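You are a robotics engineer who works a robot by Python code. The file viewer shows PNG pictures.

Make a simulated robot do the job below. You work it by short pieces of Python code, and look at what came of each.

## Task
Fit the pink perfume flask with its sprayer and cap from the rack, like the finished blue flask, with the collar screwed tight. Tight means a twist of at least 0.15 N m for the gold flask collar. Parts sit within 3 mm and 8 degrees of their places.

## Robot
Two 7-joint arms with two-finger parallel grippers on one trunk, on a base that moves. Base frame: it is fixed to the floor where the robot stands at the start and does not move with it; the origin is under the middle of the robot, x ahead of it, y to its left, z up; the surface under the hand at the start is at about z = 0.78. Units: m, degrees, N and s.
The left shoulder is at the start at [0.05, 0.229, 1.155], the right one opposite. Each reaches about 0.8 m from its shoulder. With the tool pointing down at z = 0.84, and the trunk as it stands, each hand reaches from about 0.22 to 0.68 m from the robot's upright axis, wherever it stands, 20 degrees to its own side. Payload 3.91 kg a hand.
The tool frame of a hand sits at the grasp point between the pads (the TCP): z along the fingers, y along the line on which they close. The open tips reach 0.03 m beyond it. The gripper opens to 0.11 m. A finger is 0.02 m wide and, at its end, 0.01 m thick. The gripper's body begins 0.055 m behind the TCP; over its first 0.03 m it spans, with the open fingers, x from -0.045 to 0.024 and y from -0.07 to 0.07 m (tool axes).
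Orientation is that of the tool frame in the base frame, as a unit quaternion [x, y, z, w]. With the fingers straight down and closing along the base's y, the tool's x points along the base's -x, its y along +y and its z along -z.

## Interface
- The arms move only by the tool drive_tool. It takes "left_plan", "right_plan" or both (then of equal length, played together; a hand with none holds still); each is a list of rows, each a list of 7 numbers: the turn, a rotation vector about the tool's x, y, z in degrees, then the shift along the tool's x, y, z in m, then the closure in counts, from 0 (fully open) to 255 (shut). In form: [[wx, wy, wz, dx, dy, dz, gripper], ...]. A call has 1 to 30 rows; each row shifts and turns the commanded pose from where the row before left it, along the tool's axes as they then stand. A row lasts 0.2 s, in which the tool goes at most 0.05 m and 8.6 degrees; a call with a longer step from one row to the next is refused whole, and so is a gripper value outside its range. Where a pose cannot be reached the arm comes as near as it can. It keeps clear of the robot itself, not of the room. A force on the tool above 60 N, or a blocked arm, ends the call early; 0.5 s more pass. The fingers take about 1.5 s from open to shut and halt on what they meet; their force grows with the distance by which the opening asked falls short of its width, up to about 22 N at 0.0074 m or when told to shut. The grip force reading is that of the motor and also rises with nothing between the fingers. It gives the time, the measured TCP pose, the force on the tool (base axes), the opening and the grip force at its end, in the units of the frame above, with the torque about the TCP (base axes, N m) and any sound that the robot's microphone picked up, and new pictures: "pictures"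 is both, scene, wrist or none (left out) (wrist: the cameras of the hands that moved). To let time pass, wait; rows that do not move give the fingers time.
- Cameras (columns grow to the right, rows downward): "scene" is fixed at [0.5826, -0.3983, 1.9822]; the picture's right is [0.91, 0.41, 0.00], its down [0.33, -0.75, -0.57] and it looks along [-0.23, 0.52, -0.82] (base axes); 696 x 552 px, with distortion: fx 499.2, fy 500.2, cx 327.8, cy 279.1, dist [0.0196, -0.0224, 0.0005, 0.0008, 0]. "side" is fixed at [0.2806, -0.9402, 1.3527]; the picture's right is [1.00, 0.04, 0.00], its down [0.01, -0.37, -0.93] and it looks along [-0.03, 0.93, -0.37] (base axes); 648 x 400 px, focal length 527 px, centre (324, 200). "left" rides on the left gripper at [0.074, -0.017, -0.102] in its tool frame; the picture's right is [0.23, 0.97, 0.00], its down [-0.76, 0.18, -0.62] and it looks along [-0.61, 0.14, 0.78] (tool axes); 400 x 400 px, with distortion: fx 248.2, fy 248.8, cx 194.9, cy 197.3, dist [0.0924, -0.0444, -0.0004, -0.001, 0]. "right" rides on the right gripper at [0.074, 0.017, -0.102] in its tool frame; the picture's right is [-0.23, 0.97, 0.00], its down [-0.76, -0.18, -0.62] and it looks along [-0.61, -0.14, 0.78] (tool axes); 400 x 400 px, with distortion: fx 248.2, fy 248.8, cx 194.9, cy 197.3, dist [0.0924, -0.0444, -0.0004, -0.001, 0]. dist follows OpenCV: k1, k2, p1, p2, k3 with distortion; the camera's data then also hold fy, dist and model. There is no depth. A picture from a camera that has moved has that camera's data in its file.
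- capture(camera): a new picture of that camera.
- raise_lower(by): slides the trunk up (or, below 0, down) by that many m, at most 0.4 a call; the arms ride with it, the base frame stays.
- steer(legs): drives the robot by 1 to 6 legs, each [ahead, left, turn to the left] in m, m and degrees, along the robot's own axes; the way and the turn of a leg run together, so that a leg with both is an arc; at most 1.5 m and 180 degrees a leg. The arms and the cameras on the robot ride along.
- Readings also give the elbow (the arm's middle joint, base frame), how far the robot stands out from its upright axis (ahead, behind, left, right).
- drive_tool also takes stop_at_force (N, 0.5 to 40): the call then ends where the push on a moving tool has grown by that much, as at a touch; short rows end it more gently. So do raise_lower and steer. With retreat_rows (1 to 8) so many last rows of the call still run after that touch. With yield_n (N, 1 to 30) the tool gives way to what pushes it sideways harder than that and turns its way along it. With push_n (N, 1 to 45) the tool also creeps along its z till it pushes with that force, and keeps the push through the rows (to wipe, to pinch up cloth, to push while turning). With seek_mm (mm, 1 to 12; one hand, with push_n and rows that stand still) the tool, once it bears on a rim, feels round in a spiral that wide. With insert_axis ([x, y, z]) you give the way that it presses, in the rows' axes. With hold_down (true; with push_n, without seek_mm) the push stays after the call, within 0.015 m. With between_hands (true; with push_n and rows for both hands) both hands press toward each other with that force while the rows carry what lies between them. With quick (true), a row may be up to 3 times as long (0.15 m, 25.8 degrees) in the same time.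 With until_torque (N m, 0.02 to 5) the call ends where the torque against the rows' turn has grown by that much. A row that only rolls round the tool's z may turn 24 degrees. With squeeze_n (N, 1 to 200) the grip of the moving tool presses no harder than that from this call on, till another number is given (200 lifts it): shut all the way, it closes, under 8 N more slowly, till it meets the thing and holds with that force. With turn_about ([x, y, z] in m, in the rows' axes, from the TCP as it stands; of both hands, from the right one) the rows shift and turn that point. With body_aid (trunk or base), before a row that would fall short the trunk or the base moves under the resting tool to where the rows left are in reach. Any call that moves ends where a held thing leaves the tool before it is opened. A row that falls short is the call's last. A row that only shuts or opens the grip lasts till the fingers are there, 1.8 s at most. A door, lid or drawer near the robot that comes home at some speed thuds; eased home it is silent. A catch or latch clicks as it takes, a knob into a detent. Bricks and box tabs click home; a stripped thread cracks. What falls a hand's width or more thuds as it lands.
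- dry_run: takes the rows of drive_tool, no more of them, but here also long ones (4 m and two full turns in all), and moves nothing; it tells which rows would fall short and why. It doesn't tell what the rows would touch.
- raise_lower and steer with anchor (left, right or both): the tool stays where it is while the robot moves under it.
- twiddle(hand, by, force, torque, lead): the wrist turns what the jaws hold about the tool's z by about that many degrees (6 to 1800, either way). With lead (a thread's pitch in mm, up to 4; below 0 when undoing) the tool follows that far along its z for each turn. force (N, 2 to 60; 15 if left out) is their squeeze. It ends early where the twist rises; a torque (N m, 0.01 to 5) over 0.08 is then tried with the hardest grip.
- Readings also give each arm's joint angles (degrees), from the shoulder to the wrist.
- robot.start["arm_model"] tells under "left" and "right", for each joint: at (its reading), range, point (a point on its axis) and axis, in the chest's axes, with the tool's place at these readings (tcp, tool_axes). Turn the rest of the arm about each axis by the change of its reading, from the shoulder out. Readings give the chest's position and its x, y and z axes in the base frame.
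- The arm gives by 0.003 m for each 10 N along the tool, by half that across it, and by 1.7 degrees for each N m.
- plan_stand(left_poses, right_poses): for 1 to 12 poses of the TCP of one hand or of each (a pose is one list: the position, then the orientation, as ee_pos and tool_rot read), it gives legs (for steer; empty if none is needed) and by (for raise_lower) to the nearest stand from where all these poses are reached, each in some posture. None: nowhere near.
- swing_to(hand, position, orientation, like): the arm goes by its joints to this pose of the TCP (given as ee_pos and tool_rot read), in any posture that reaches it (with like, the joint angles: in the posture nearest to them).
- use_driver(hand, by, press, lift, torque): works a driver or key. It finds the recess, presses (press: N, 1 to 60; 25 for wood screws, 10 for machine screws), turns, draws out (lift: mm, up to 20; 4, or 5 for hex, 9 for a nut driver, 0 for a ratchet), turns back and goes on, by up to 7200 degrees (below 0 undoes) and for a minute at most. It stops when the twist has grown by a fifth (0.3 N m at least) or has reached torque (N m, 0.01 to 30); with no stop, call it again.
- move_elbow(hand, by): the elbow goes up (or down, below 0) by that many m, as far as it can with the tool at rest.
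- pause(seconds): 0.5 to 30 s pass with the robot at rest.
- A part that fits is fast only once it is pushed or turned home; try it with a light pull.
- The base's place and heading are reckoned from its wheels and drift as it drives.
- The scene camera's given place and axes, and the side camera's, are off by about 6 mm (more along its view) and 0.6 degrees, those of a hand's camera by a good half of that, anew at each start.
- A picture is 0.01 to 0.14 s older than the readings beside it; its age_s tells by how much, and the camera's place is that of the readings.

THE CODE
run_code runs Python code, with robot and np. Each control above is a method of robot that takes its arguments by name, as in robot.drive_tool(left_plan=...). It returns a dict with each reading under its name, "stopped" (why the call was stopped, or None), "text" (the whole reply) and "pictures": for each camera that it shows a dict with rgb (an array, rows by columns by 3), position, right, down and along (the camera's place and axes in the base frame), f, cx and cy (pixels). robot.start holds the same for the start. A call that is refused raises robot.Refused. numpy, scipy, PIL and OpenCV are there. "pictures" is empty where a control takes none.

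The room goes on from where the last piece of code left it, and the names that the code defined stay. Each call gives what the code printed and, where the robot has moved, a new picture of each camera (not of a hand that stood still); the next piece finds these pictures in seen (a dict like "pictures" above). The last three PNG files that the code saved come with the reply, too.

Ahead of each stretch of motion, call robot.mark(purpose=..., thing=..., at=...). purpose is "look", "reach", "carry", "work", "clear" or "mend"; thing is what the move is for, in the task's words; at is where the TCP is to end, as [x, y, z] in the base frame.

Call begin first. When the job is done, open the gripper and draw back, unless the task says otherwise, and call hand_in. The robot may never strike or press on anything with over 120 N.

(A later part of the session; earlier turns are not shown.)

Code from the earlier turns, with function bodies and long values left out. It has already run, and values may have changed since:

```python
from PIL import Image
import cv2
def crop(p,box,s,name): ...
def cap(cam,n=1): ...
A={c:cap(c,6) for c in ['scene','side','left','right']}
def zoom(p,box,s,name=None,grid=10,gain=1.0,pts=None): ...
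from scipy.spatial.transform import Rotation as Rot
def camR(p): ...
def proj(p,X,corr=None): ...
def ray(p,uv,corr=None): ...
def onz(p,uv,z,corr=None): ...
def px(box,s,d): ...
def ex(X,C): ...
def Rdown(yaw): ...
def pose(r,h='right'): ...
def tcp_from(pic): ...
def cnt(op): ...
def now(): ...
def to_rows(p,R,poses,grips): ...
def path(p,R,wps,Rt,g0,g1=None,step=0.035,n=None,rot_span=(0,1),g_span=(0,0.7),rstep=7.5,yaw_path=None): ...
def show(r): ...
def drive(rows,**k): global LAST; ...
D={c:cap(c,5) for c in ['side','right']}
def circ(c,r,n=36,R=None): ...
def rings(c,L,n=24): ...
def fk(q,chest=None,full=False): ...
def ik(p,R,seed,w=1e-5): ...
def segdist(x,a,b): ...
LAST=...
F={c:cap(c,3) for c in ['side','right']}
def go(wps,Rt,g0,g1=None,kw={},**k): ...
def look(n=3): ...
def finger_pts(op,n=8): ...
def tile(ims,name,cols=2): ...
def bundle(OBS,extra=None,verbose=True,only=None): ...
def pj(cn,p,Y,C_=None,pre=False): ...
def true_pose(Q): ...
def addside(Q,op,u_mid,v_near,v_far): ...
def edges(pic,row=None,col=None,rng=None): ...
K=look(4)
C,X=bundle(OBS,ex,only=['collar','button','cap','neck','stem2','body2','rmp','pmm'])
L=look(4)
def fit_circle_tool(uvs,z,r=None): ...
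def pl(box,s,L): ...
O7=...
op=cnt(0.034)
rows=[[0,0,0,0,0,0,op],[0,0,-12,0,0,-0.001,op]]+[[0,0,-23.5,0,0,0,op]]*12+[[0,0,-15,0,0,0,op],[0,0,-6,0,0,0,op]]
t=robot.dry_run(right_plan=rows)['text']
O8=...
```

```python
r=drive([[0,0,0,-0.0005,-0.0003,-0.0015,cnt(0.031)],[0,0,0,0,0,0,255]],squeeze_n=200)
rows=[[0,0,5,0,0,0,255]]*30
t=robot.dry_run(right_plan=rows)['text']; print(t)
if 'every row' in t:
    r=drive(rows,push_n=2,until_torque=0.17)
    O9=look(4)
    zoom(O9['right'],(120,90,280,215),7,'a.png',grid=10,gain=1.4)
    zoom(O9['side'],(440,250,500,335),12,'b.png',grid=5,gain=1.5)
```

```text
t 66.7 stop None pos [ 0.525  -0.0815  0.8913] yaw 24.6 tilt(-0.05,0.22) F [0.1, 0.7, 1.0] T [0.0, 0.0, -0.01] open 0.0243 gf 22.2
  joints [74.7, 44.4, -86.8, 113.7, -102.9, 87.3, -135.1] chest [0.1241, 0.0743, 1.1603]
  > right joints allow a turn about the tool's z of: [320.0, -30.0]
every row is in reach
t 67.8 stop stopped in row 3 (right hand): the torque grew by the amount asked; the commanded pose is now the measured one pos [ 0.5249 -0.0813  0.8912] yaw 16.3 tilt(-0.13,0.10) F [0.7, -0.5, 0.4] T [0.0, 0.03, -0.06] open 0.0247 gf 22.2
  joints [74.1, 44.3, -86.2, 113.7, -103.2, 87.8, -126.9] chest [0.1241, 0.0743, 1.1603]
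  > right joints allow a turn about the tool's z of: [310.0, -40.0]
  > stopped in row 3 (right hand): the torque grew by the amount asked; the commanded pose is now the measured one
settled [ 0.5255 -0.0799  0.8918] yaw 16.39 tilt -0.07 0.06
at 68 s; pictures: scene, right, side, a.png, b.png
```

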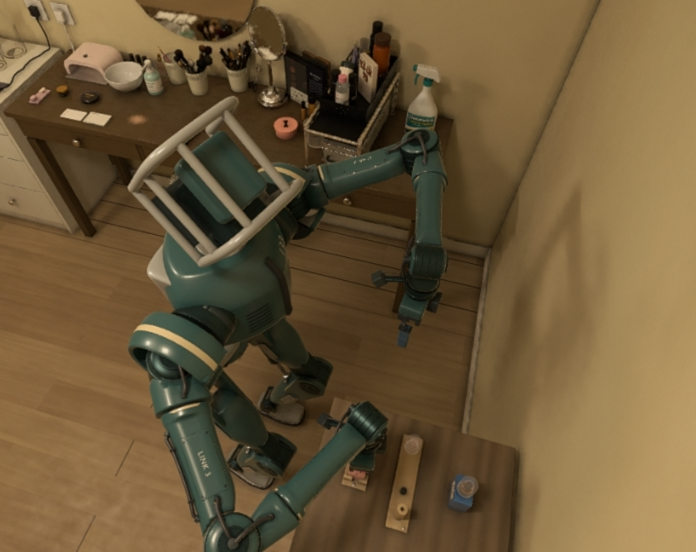

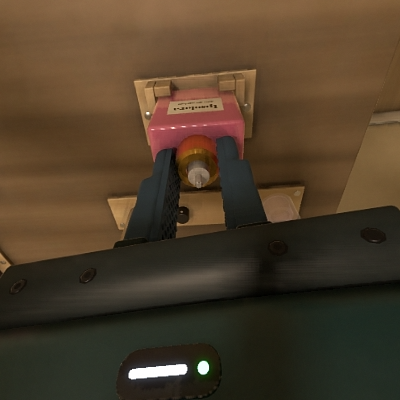

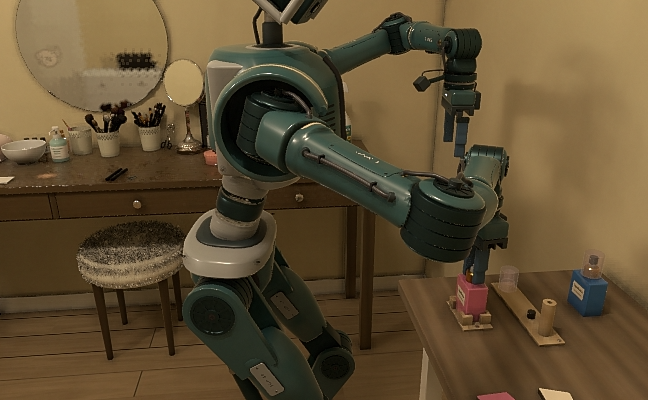

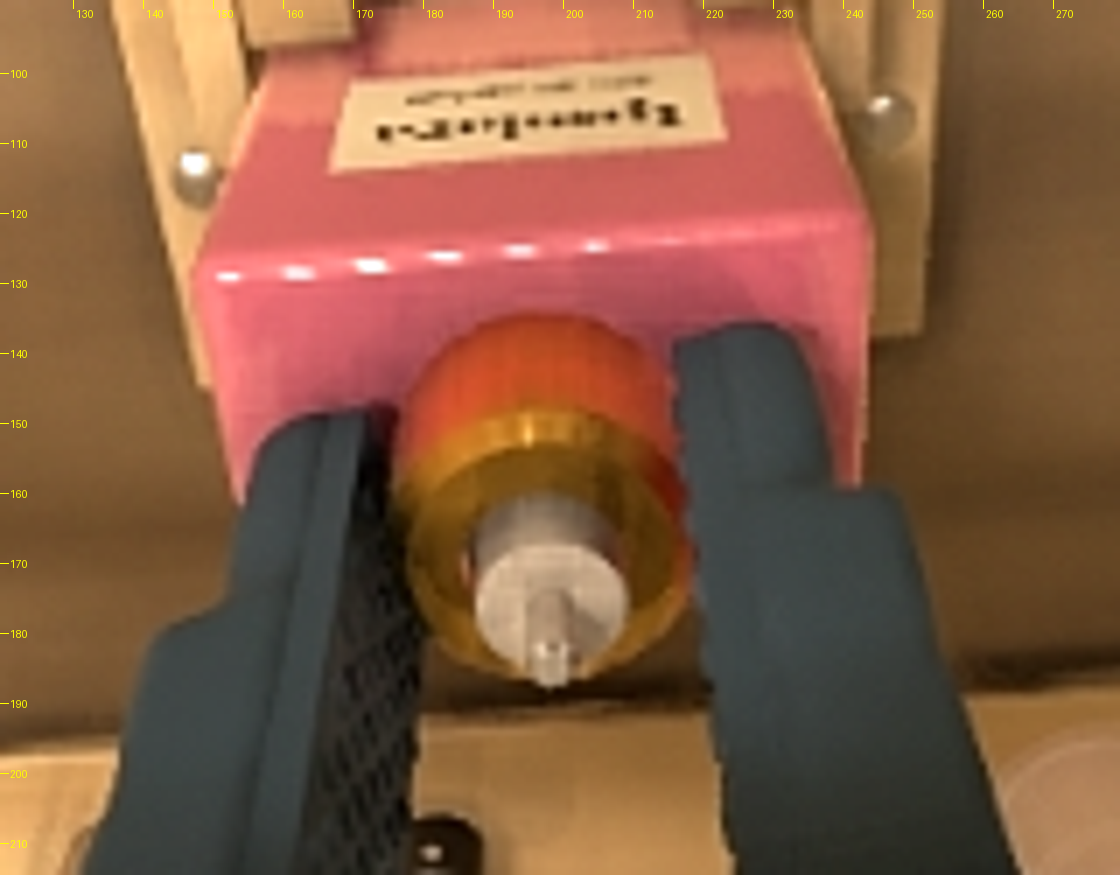

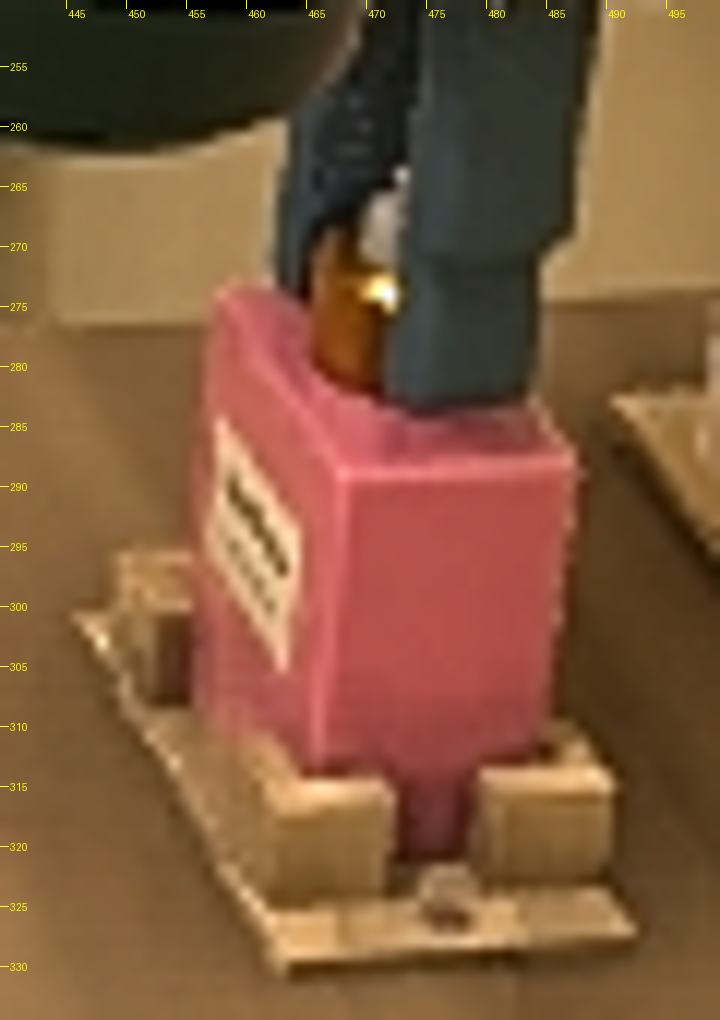

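```python
rows=[[0,0,0.5,0,0,0,255]]*6+[[0,0,0,0,0,0,255]]*3
r=drive(rows,until_torque=0.3)
print(r['text'])
```

```text
t 70.5 stop None pos [ 0.5249 -0.0815  0.8912] yaw 13.6 tilt(0.00,0.00) F [0.6, 0.5, -0.5] T [-0.01, -0.01, 0.1] open 0.0247 gf 21.8
  joints [74.0, 44.3, -86.0, 113.7, -103.3, 87.9, -124.0] chest [0.1241, 0.0743, 1.1603]
  > right joints allow a turn about the tool's z of: [300.0, -50.0]
time: 70.5
left_ee_pos: [0.5267, 0.184, 1.0624]
left_tool_rot: [-0.002, 1.0, -0.001, 0.0]
left_force: [-0.2, -0.5, -0.5]
left_mean force: [0.19, -0.04, 0.2]
left_torque: [-0.02, -0.03, 0.04]
left_opening: 0.1101
left_gripper_force: 0.1
left_joint angles: [110.4, 34.8, -96.9, 109.6, -72.7, 89.1, -106.3]
left_elbow: [0.4244, 0.4652, 1.2528]
right_ee_pos: [0.5249, -0.0815, 0.8912]
right_tool_rot: [-0.118, 0.993, 0.0, 0.0]
right_force: [0.6, 0.5, -0.5]
right_mean force: [0.29, -0.33, 0.21]
right_torque: [-0.01, -0.01, 0.1]
right_opening: 0.0247
right_gripper_force: 21.8
right_joint angles: [74.0, 44.3, -86.0, 113.7, -103.3, 87.9, -124.0]
right_elbow: [0.4027, -0.3536, 1.094]
right joints allow a turn about the tool's z of: [300.0, -50.0]
trunk travel left (down, up): [-0.38, 0.123]
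robot x, y, heading: [0.1242, 0.0778, 0.3]
stands out: [0.449, 0.295, 0.45, 0.491]
chest position: [0.1241, 0.0743, 1.1603]
chest axes: [[1.0, 0.0014, 0.0], [-0.0014, 1.0, 0.0], [0.0, 0.0, 1.0]]
at 71 s; pictures: scene, side
```

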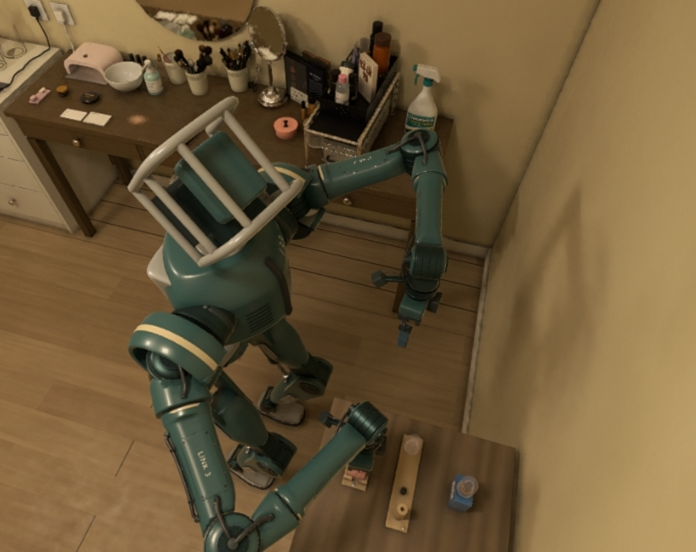

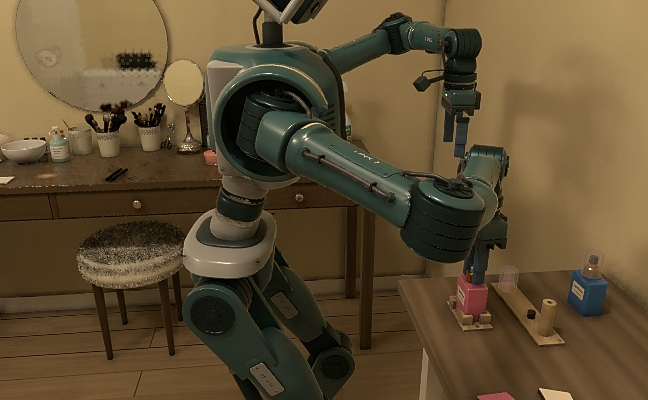

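```python
rows=[[0,0,1,0,0,0,255]]*5+[[0,0,0,0,0,0,255]]*2
r=drive(rows,until_torque=0.2)
```

```text
t 73.2 stop None pos [ 0.525  -0.0815  0.8911] yaw 8.5 tilt(0.11,0.12) F [-0.5, -0.2, 0.6] T [0.0, -0.03, 0.13] open 0.0247 gf 22.2
  joints [73.7, 44.2, -85.6, 113.7, -103.5, 88.2, -119.2] chest [0.1241, 0.0742, 1.1603]
  > right joints allow a turn about the tool's z of: [300.0, -50.0]
at 73 s; pictures: scene, right, side
```

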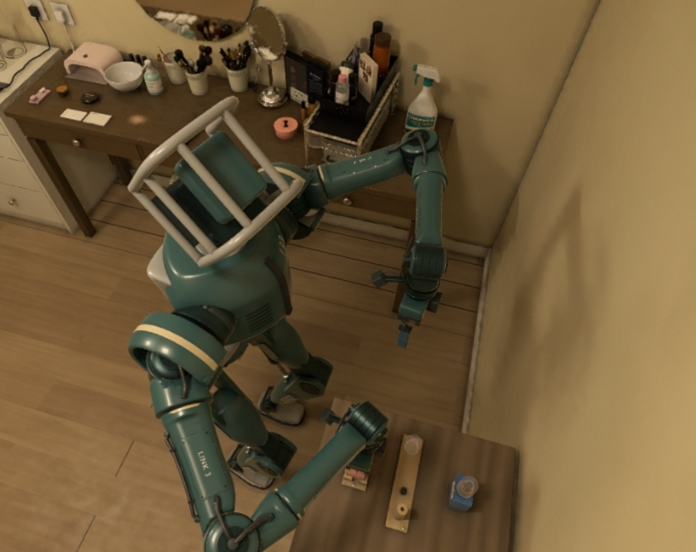

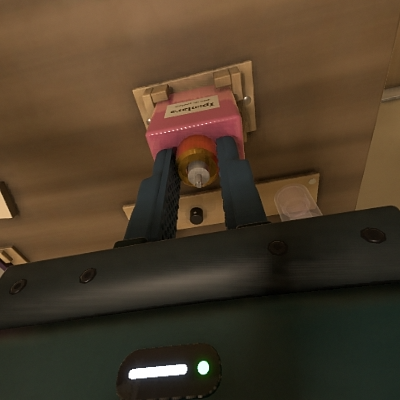

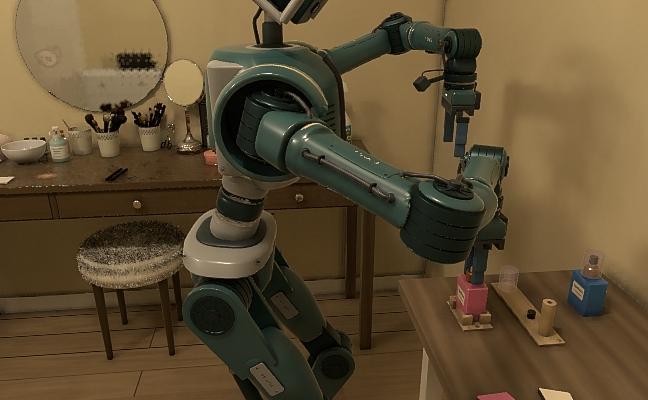

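```python
rows=[[0,0,2,0,0,0,255]]*6+[[0,0,1,0,0,0,255]]+[[0,0,0,0,0,0,255]]*2
r=drive(rows,until_torque=0.2)
print([robot.pause(seconds=0.5)['right_torque'] for i in range(2)])
```

```text
t 75.9 stop None pos [ 0.5252 -0.0813  0.8912] yaw -4.4 tilt(0.11,-0.23) F [1.3, -2.1, 0.1] T [-0.05, -0.05, 0.13] open 0.0253 gf 22.1
  joints [72.9, 44.0, -84.7, 113.6, -103.9, 89.0, -106.4] chest [0.1242, 0.0741, 1.1603]
  > right joints allow a turn about the tool's z of: [290.0, -60.0]
[[-0.1, -0.04, 0.14], [-0.09, -0.02, 0.15]]
at 77 s; pictures: scene, right, side
```

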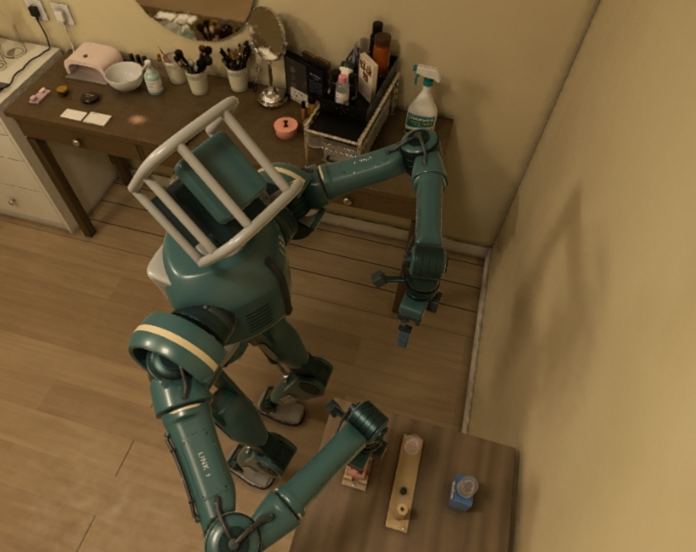

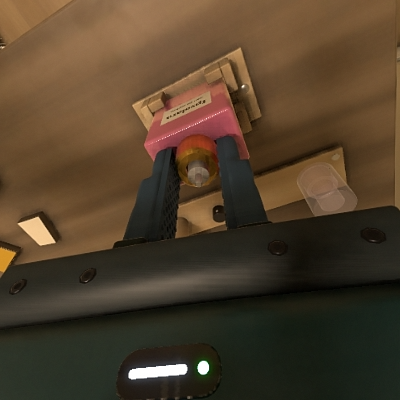

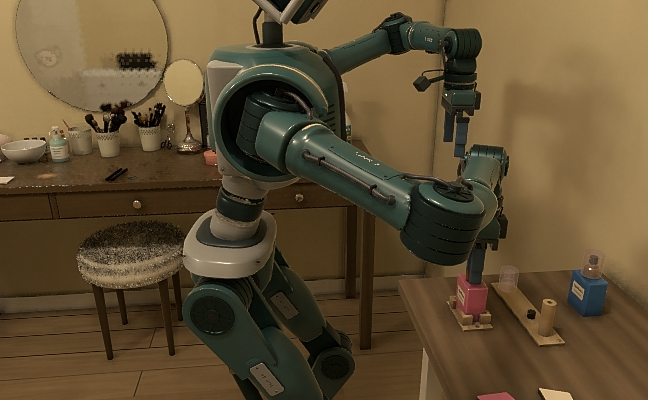

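```python
O10=look(16)
def enh(p,box,s):
    a=p['rgb'].astype(float)[box[1]:box[3],box[0]:box[2]]
    g=a[...,0]*0.5+a[...,1]*0.5
    b=cv2.GaussianBlur(g,(0,0),2.5); h=np.clip(128+(g-b)*8,0,255).astype(np.uint8)
    return Image.fromarray(h).resize((h.shape[1]*s,h.shape[0]*s),Image.BICUBIC).convert('RGB')
bx=(170,128,226,194)
tile([zoom(O9['right'],bx,9,None,gain=1.8),zoom(O10['right'],bx,9,None,gain=1.8),enh(O9['right'],bx,9),enh(O10['right'],bx,9)],'a.png')
tile([zoom(Q['side'],(440,255,500,335),8,None,gain=1.5) for Q in (A,O8,O9,O10)],'b.png')
```

```text
settled [ 0.5243 -0.0808  0.8907] yaw -4.28 tilt -0.10 -0.18
at 77 s; pictures: a.png, b.png
```

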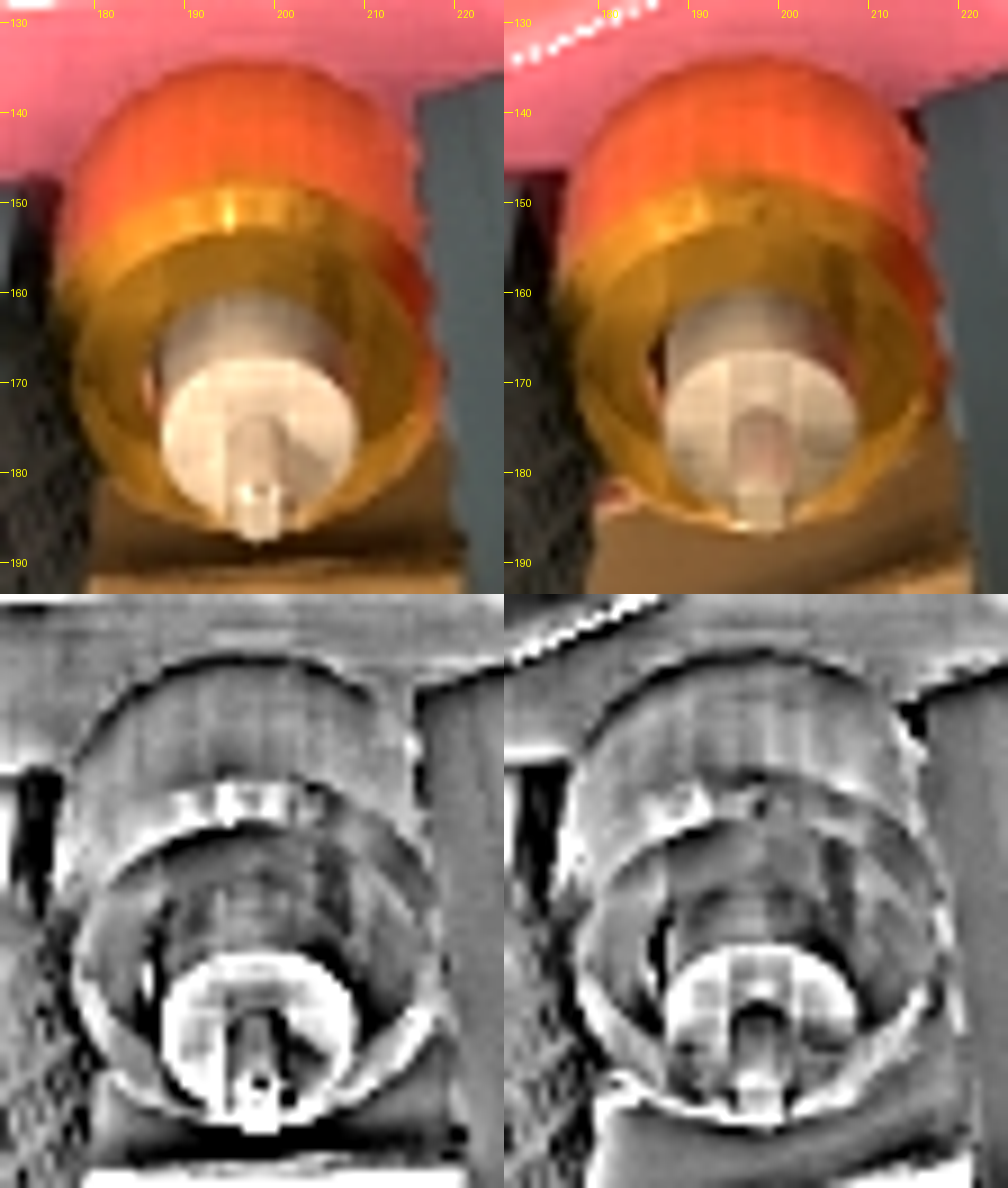

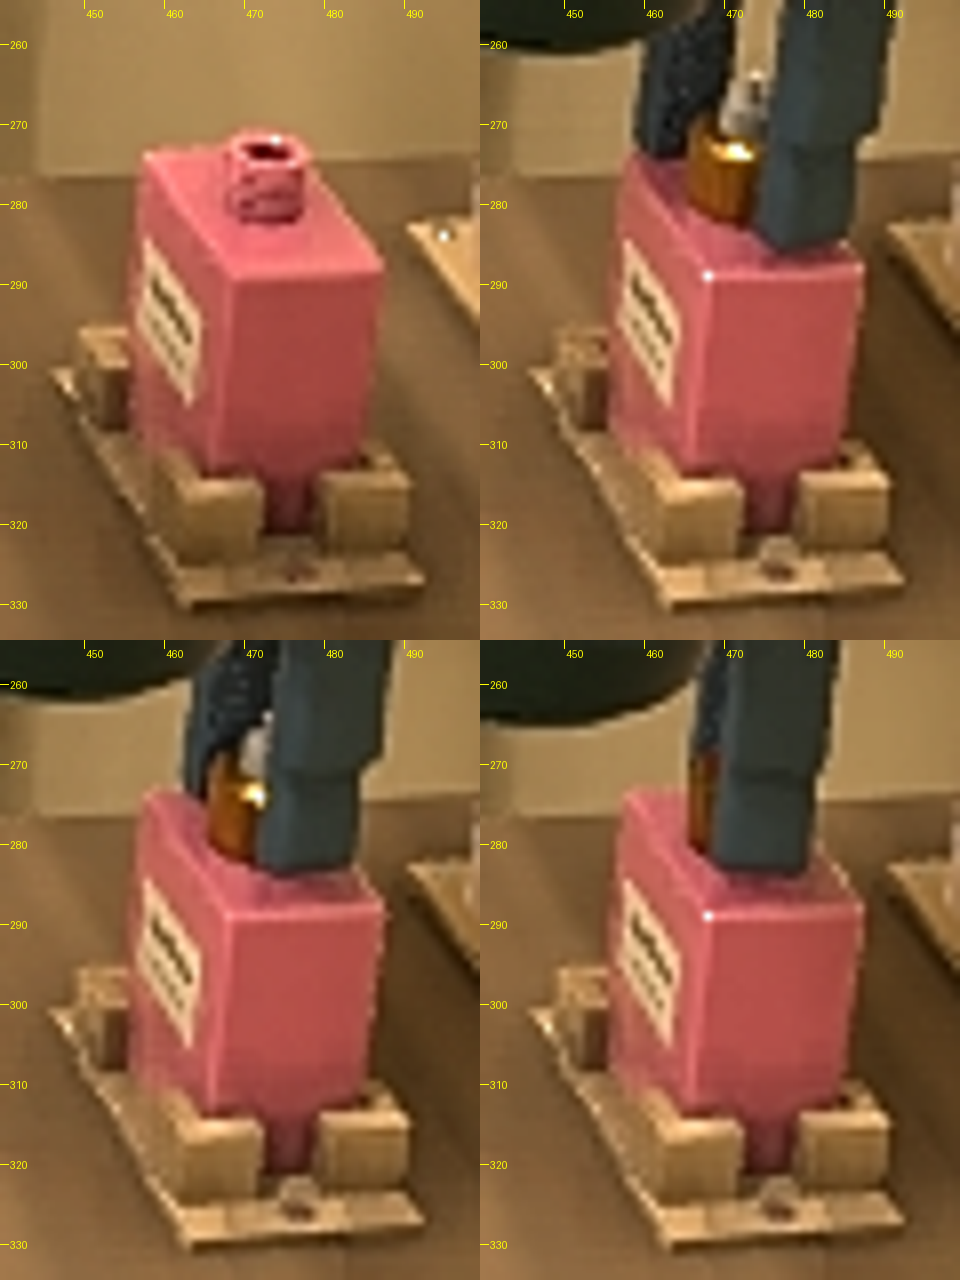

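```python
rows=[[0,0,2.5,0,0,0,255]]*8+[[0,0,0,0,0,0,255]]*2
r=drive(rows,until_torque=0.17)
print(robot.pause(seconds=0.5)['right_torque'])
O11=look(12)
tile([zoom(O10['right'],bx,9,None,gain=1.8),zoom(O11['right'],bx,9,None,gain=1.8),enh(O10['right'],bx,9),enh(O11['right'],bx,9)],'a.png')
```

```text
t 79.8 stop None pos [ 0.5253 -0.0816  0.8911] yaw -24.3 tilt(0.11,-0.02) F [-0.4, -0.7, 0.0] T [0.01, 0.0, 0.15] open 0.0244 gf 22.7
  joints [71.6, 44.0, -83.2, 113.7, -104.6, 89.7, -86.7] chest [0.1243, 0.0742, 1.1603]
  > right joints allow a turn about the tool's z of: [270.0, -80.0]
[-0.04, -0.01, 0.16]
settled [ 0.5264 -0.0802  0.8909] yaw -24.24 tilt 0.06 -0.11
at 80 s; pictures: scene, right, side, a.png
```

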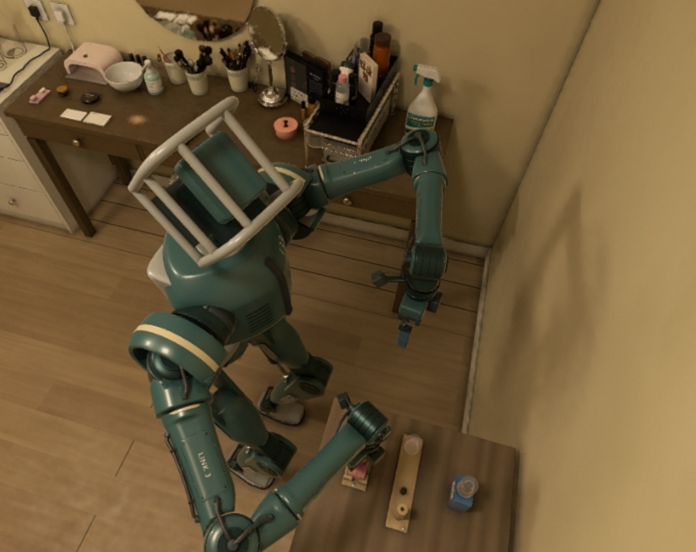

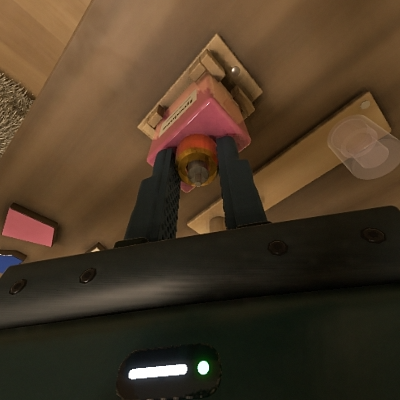

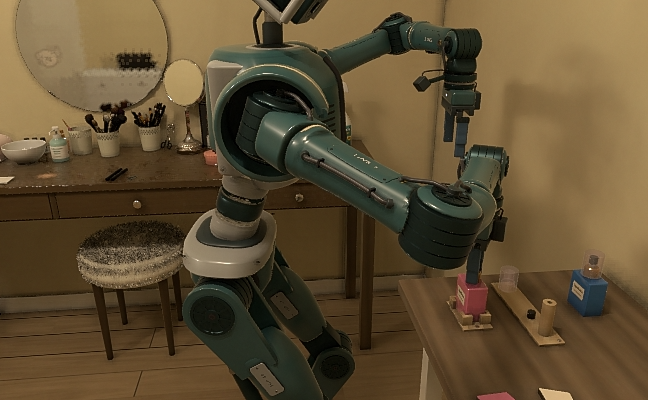

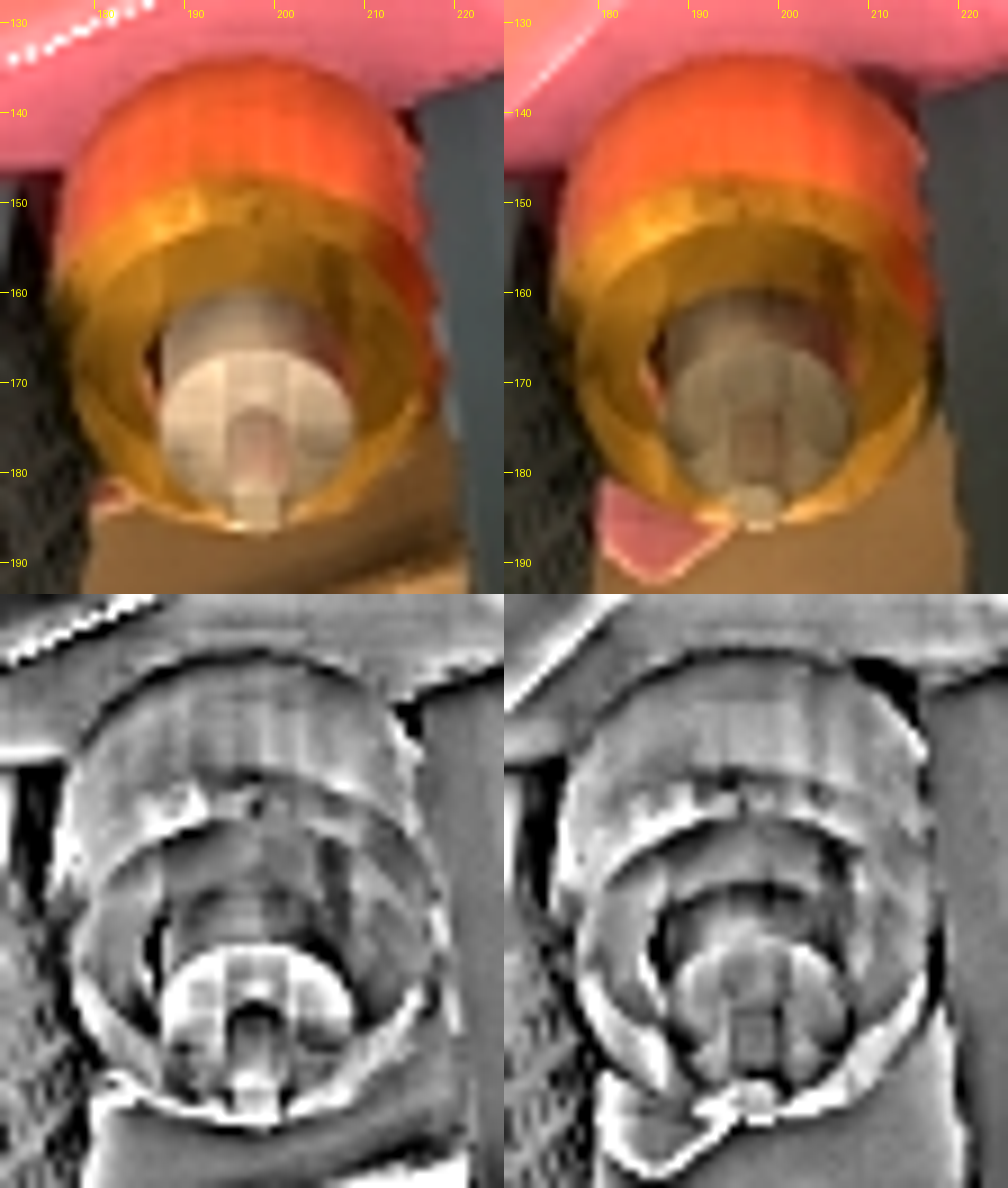

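```python
rows=[[0,0,2.5,0,0,0,255]]*14+[[0,0,0,0,0,0,255]]*2
r=drive(rows,until_torque=0.08)
O12=look(12)
tile([zoom(O11['right'],bx,9,None,gain=1.8),zoom(O12['right'],bx,9,None,gain=1.8),enh(O11['right'],bx,9),enh(O12['right'],bx,9)],'a.png')
```

```text
t 81.1 stop stopped in row 2 (right hand): the torque grew by the amount asked; the commanded pose is now the measured one pos [ 0.5255 -0.0814  0.8912] yaw -25.7 tilt(0.11,-0.03) F [0.6, 0.9, 0.5] T [0.04, 0.0, -0.05] open 0.0244 gf 22.4
  joints [71.5, 44.0, -83.0, 113.7, -104.6, 89.8, -85.5] chest [0.1241, 0.0743, 1.1604]
  > right joints allow a turn about the tool's z of: [270.0, -80.0]
  > stopped in row 2 (right hand): the torque grew by the amount asked; the commanded pose is now the measured one
settled [ 0.5254 -0.0798  0.8903] yaw -25.55 tilt 0.07 0.10
at 81 s; pictures: scene, side, a.png
```

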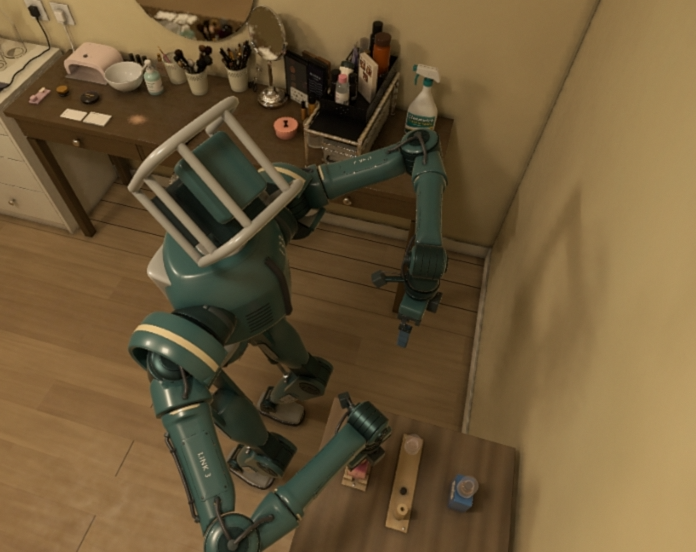

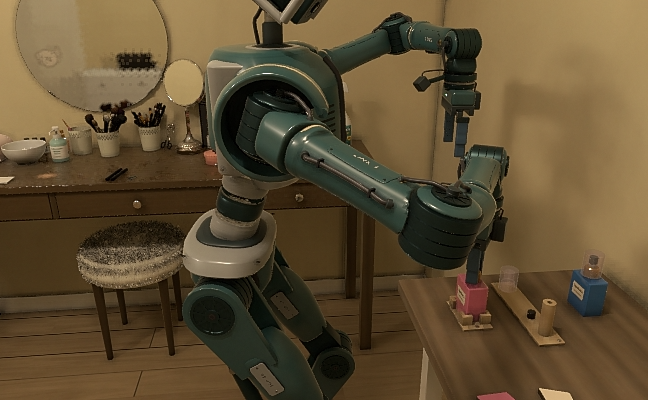

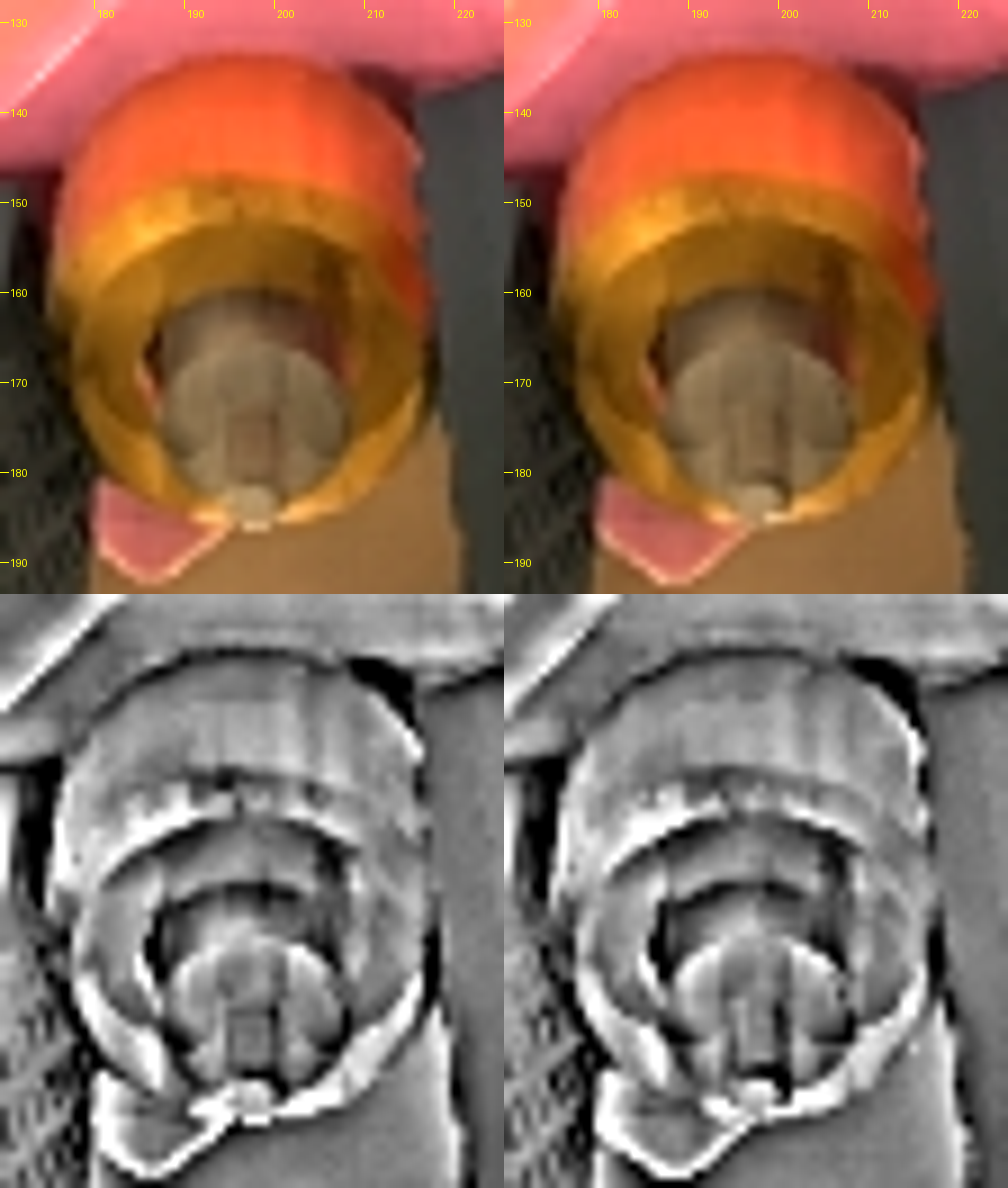

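```python
rows=[[0,0,a,0,0,0,255] for a in (1,1,0.8,0.6,0.5,0.4,0.3,0.25,0.2,0.15,0.1,0.1,0.05)]+[[0,0,0,0,0,0,255]]*2
r=drive(rows,until_torque=0.45)
print([robot.pause(seconds=0.5)['right_torque'] for i in range(2)])
```

```text
t 85.5 stop None pos [ 0.5251 -0.0813  0.8912] yaw -30.3 tilt(0.08,-0.14) F [0.3, -0.7, 3.1] T [0.02, 0.04, 0.15] open 0.0244 gf 22.4
  joints [71.2, 44.0, -82.7, 113.7, -104.8, 90.0, -80.7] chest [0.124, 0.0743, 1.1604]
  > right joints allow a turn about the tool's z of: [260.0, -90.0]
[[-0.04, -0.02, 0.16], [-0.02, 0.03, 0.17]]
at 87 s; pictures: scene, right, side
```

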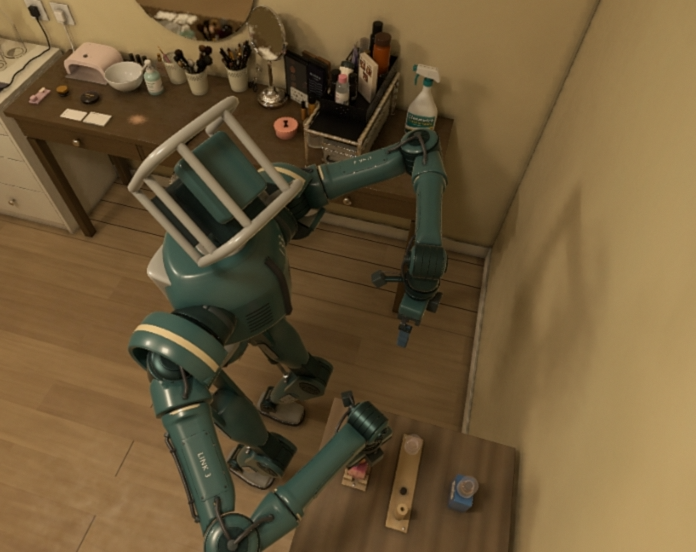

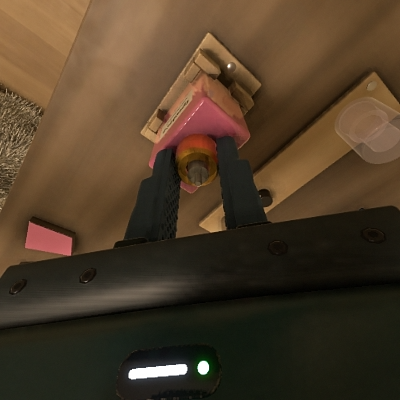

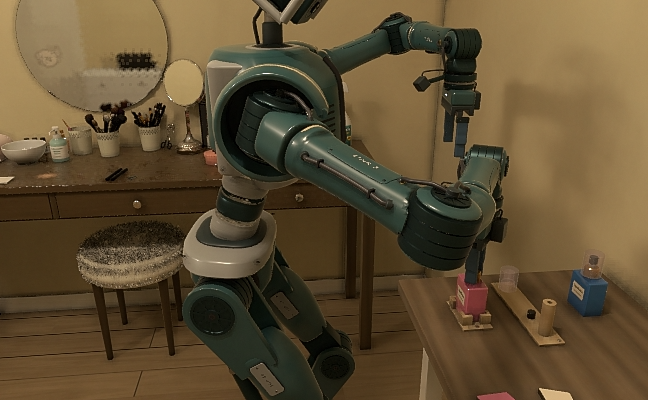

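```python
rows=[[0,0,a,0,0,0,255] for a in [2,3]+[4]*12+[3,2,1,0.5]]+[[0,0,0,0,0,0,255]]*2
r=drive(rows,until_torque=0.17); print(r.get('right_mean force'))
print([robot.pause(seconds=0.5)['right_torque'] for i in range(1)])
O13=look(12)
tile([zoom(O12['right'],bx,9,None,gain=1.8),zoom(O13['right'],bx,9,None,gain=1.8),enh(O12['right'],bx,9),enh(O13['right'],bx,9)],'a.png')
tile([zoom(Q['side'],(440,255,500,335),8,None,gain=1.5) for Q in (O7,O13)],'b.png')
```

```text
t 91.8 stop None pos [ 0.5256 -0.081   0.8903] yaw -89.7 tilt(0.00,-0.16) F [0.4, -0.6, 0.3] T [-0.03, -0.02, 0.18] open 0.0244 gf 22.0
  joints [67.0, 43.3, -77.8, 113.6, -106.8, 93.2, -22.1] chest [0.1241, 0.0743, 1.1603]
  > right joints allow a turn about the tool's z of: [200.0, -150.0]
[-0.17, -0.37, -0.24]
[[-0.01, 0.0, 0.18]]
settled [ 0.5244 -0.08    0.8903] yaw -89.80 tilt 0.01 -0.11
at 92 s; pictures: scene, right, side, a.png, b.png
```

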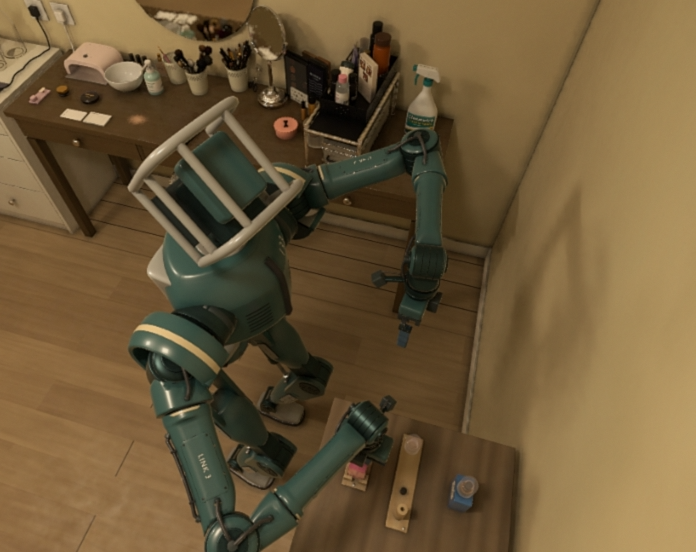

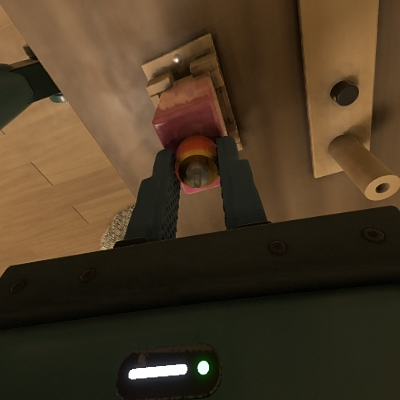

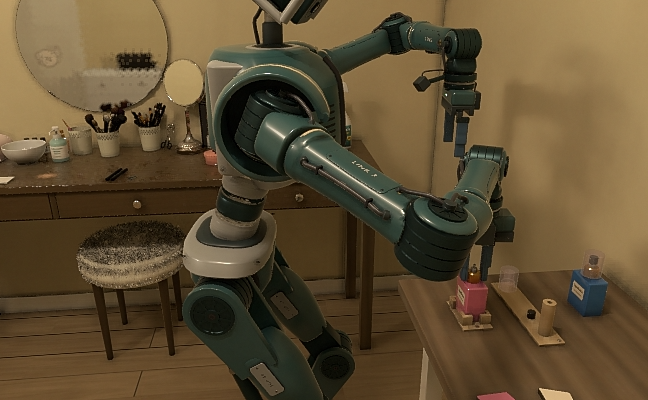

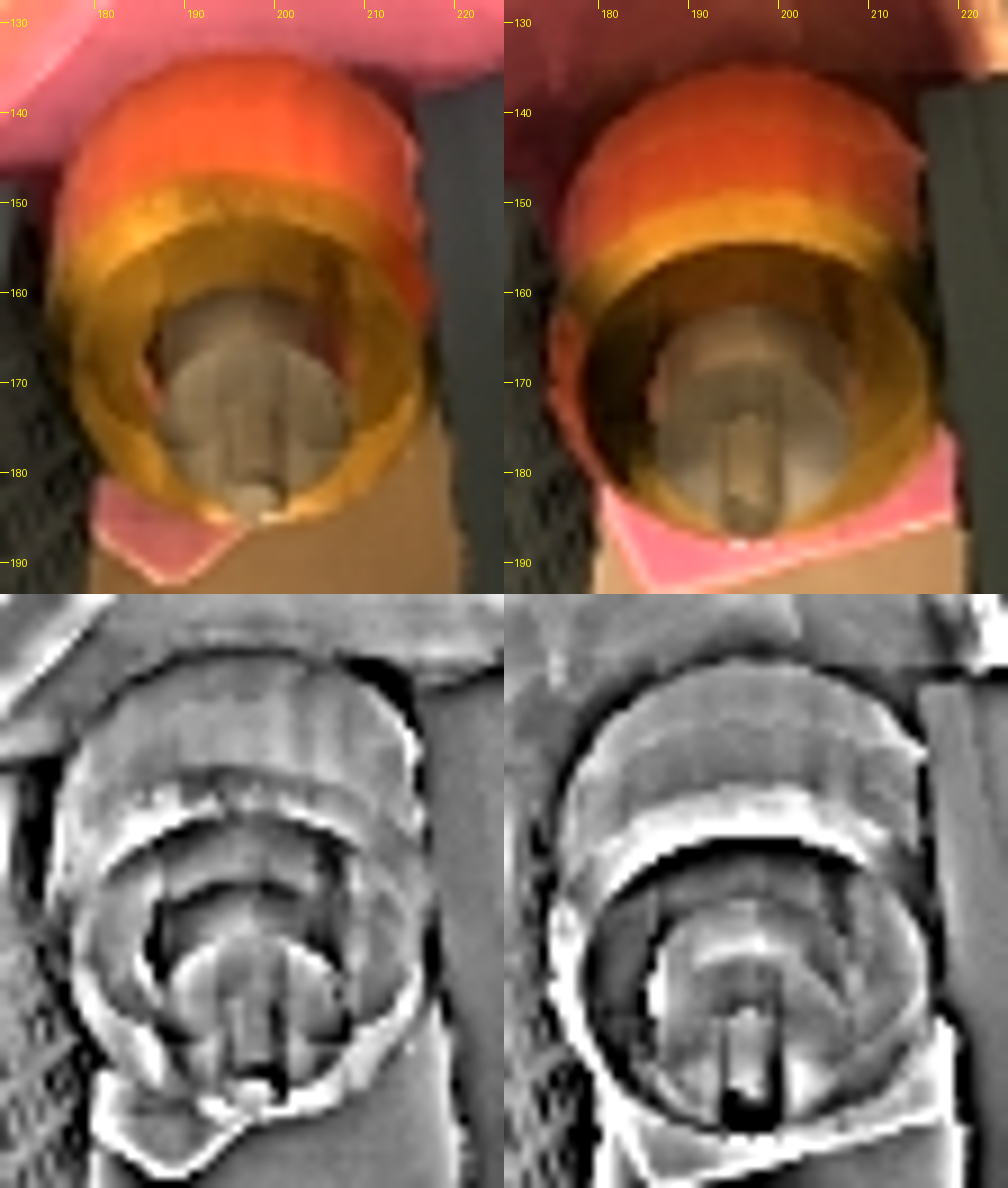

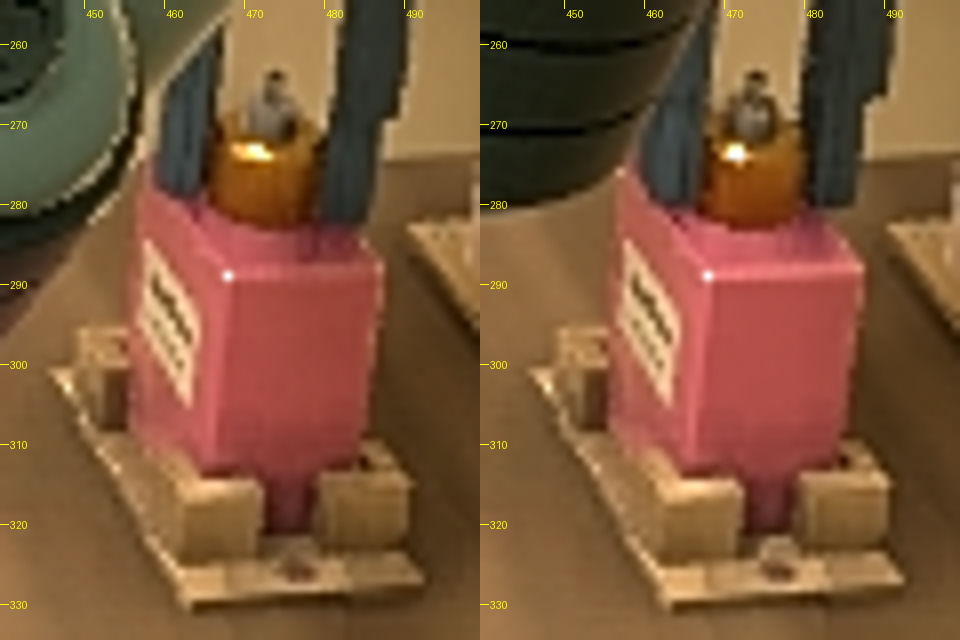

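```python
def true_ray(cn,p,uv):
    c,Dd=ray(p,[uv],C[cn]); Dd=Dd[0]
    if cn=='right':
        e=C['h'].get(id(p),np.zeros(6)); pp=tcp_from(p)[0]; Re=Rot.from_rotvec(e[3:]); c=Re.apply(c-pp)+pp+e[:3]; Dd=Re.apply(Dd)
    if cn in('side','scene'):
        c0=np.array([0.12,0.075,0]); Ro=Rot.from_euler('z',C['odo'][2]).inv(); c=Ro.apply(c-c0-[C['odo'][0],C['odo'][1],0])+c0; Dd=Ro.apply(Dd)
    return c,Dd
def hit_cyl(c,Dd,ctr,r):
    o=c[:2]-ctr[:2]; d=Dd[:2]; a=d@d; b=2*o@d; cc=o@o-r*r; disc=max(b*b-4*a*cc,0); t=(-b-np.sqrt(disc))/(2*a); P_=c+t*Dd
    return np.degrees(np.arctan2(*(P_[:2]-ctr[:2])[::-1]))%360,P_[2]
for cn,p,uv in(('right',K['right'],(140.3,138.7)),('right',D['right'],(247.8,70.6)),('right',L['right'],(132.6,163.2)),('side',A['side'],(527.6,313.0))):
    print(cn,hit_cyl(*true_ray(cn,p,uv),X['button'],0.0072))
print('flask axis',np.degrees(np.arctan2(*(X['pmp']-X['pmm'])[:2][::-1]))+90)
tile([zoom(A['side'],(575,245,610,280),16,None,grid=5,gain=1.5),zoom(A['side'],(513,297,548,332),16,None,grid=5,gain=1.5),zoom(F['right'],(275,165,335,225),9,None,grid=5,gain=1.8),zoom(F['right'],(255,125,335,205),7,None,grid=10,gain=1.8)],'a.png')
```

```text
right (np.float64(191.67823003088745), np.float64(0.7939154959124136))
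right (np.float64(183.89666023582637), np.float64(0.7942732083876635))
right (np.float64(179.62695181318702), np.float64(0.796064428896814))
side (np.float64(197.9797218648973), np.float64(0.795536175899878))
flask axis 187.96682752850367
at 92 s; pictures: a.png
```

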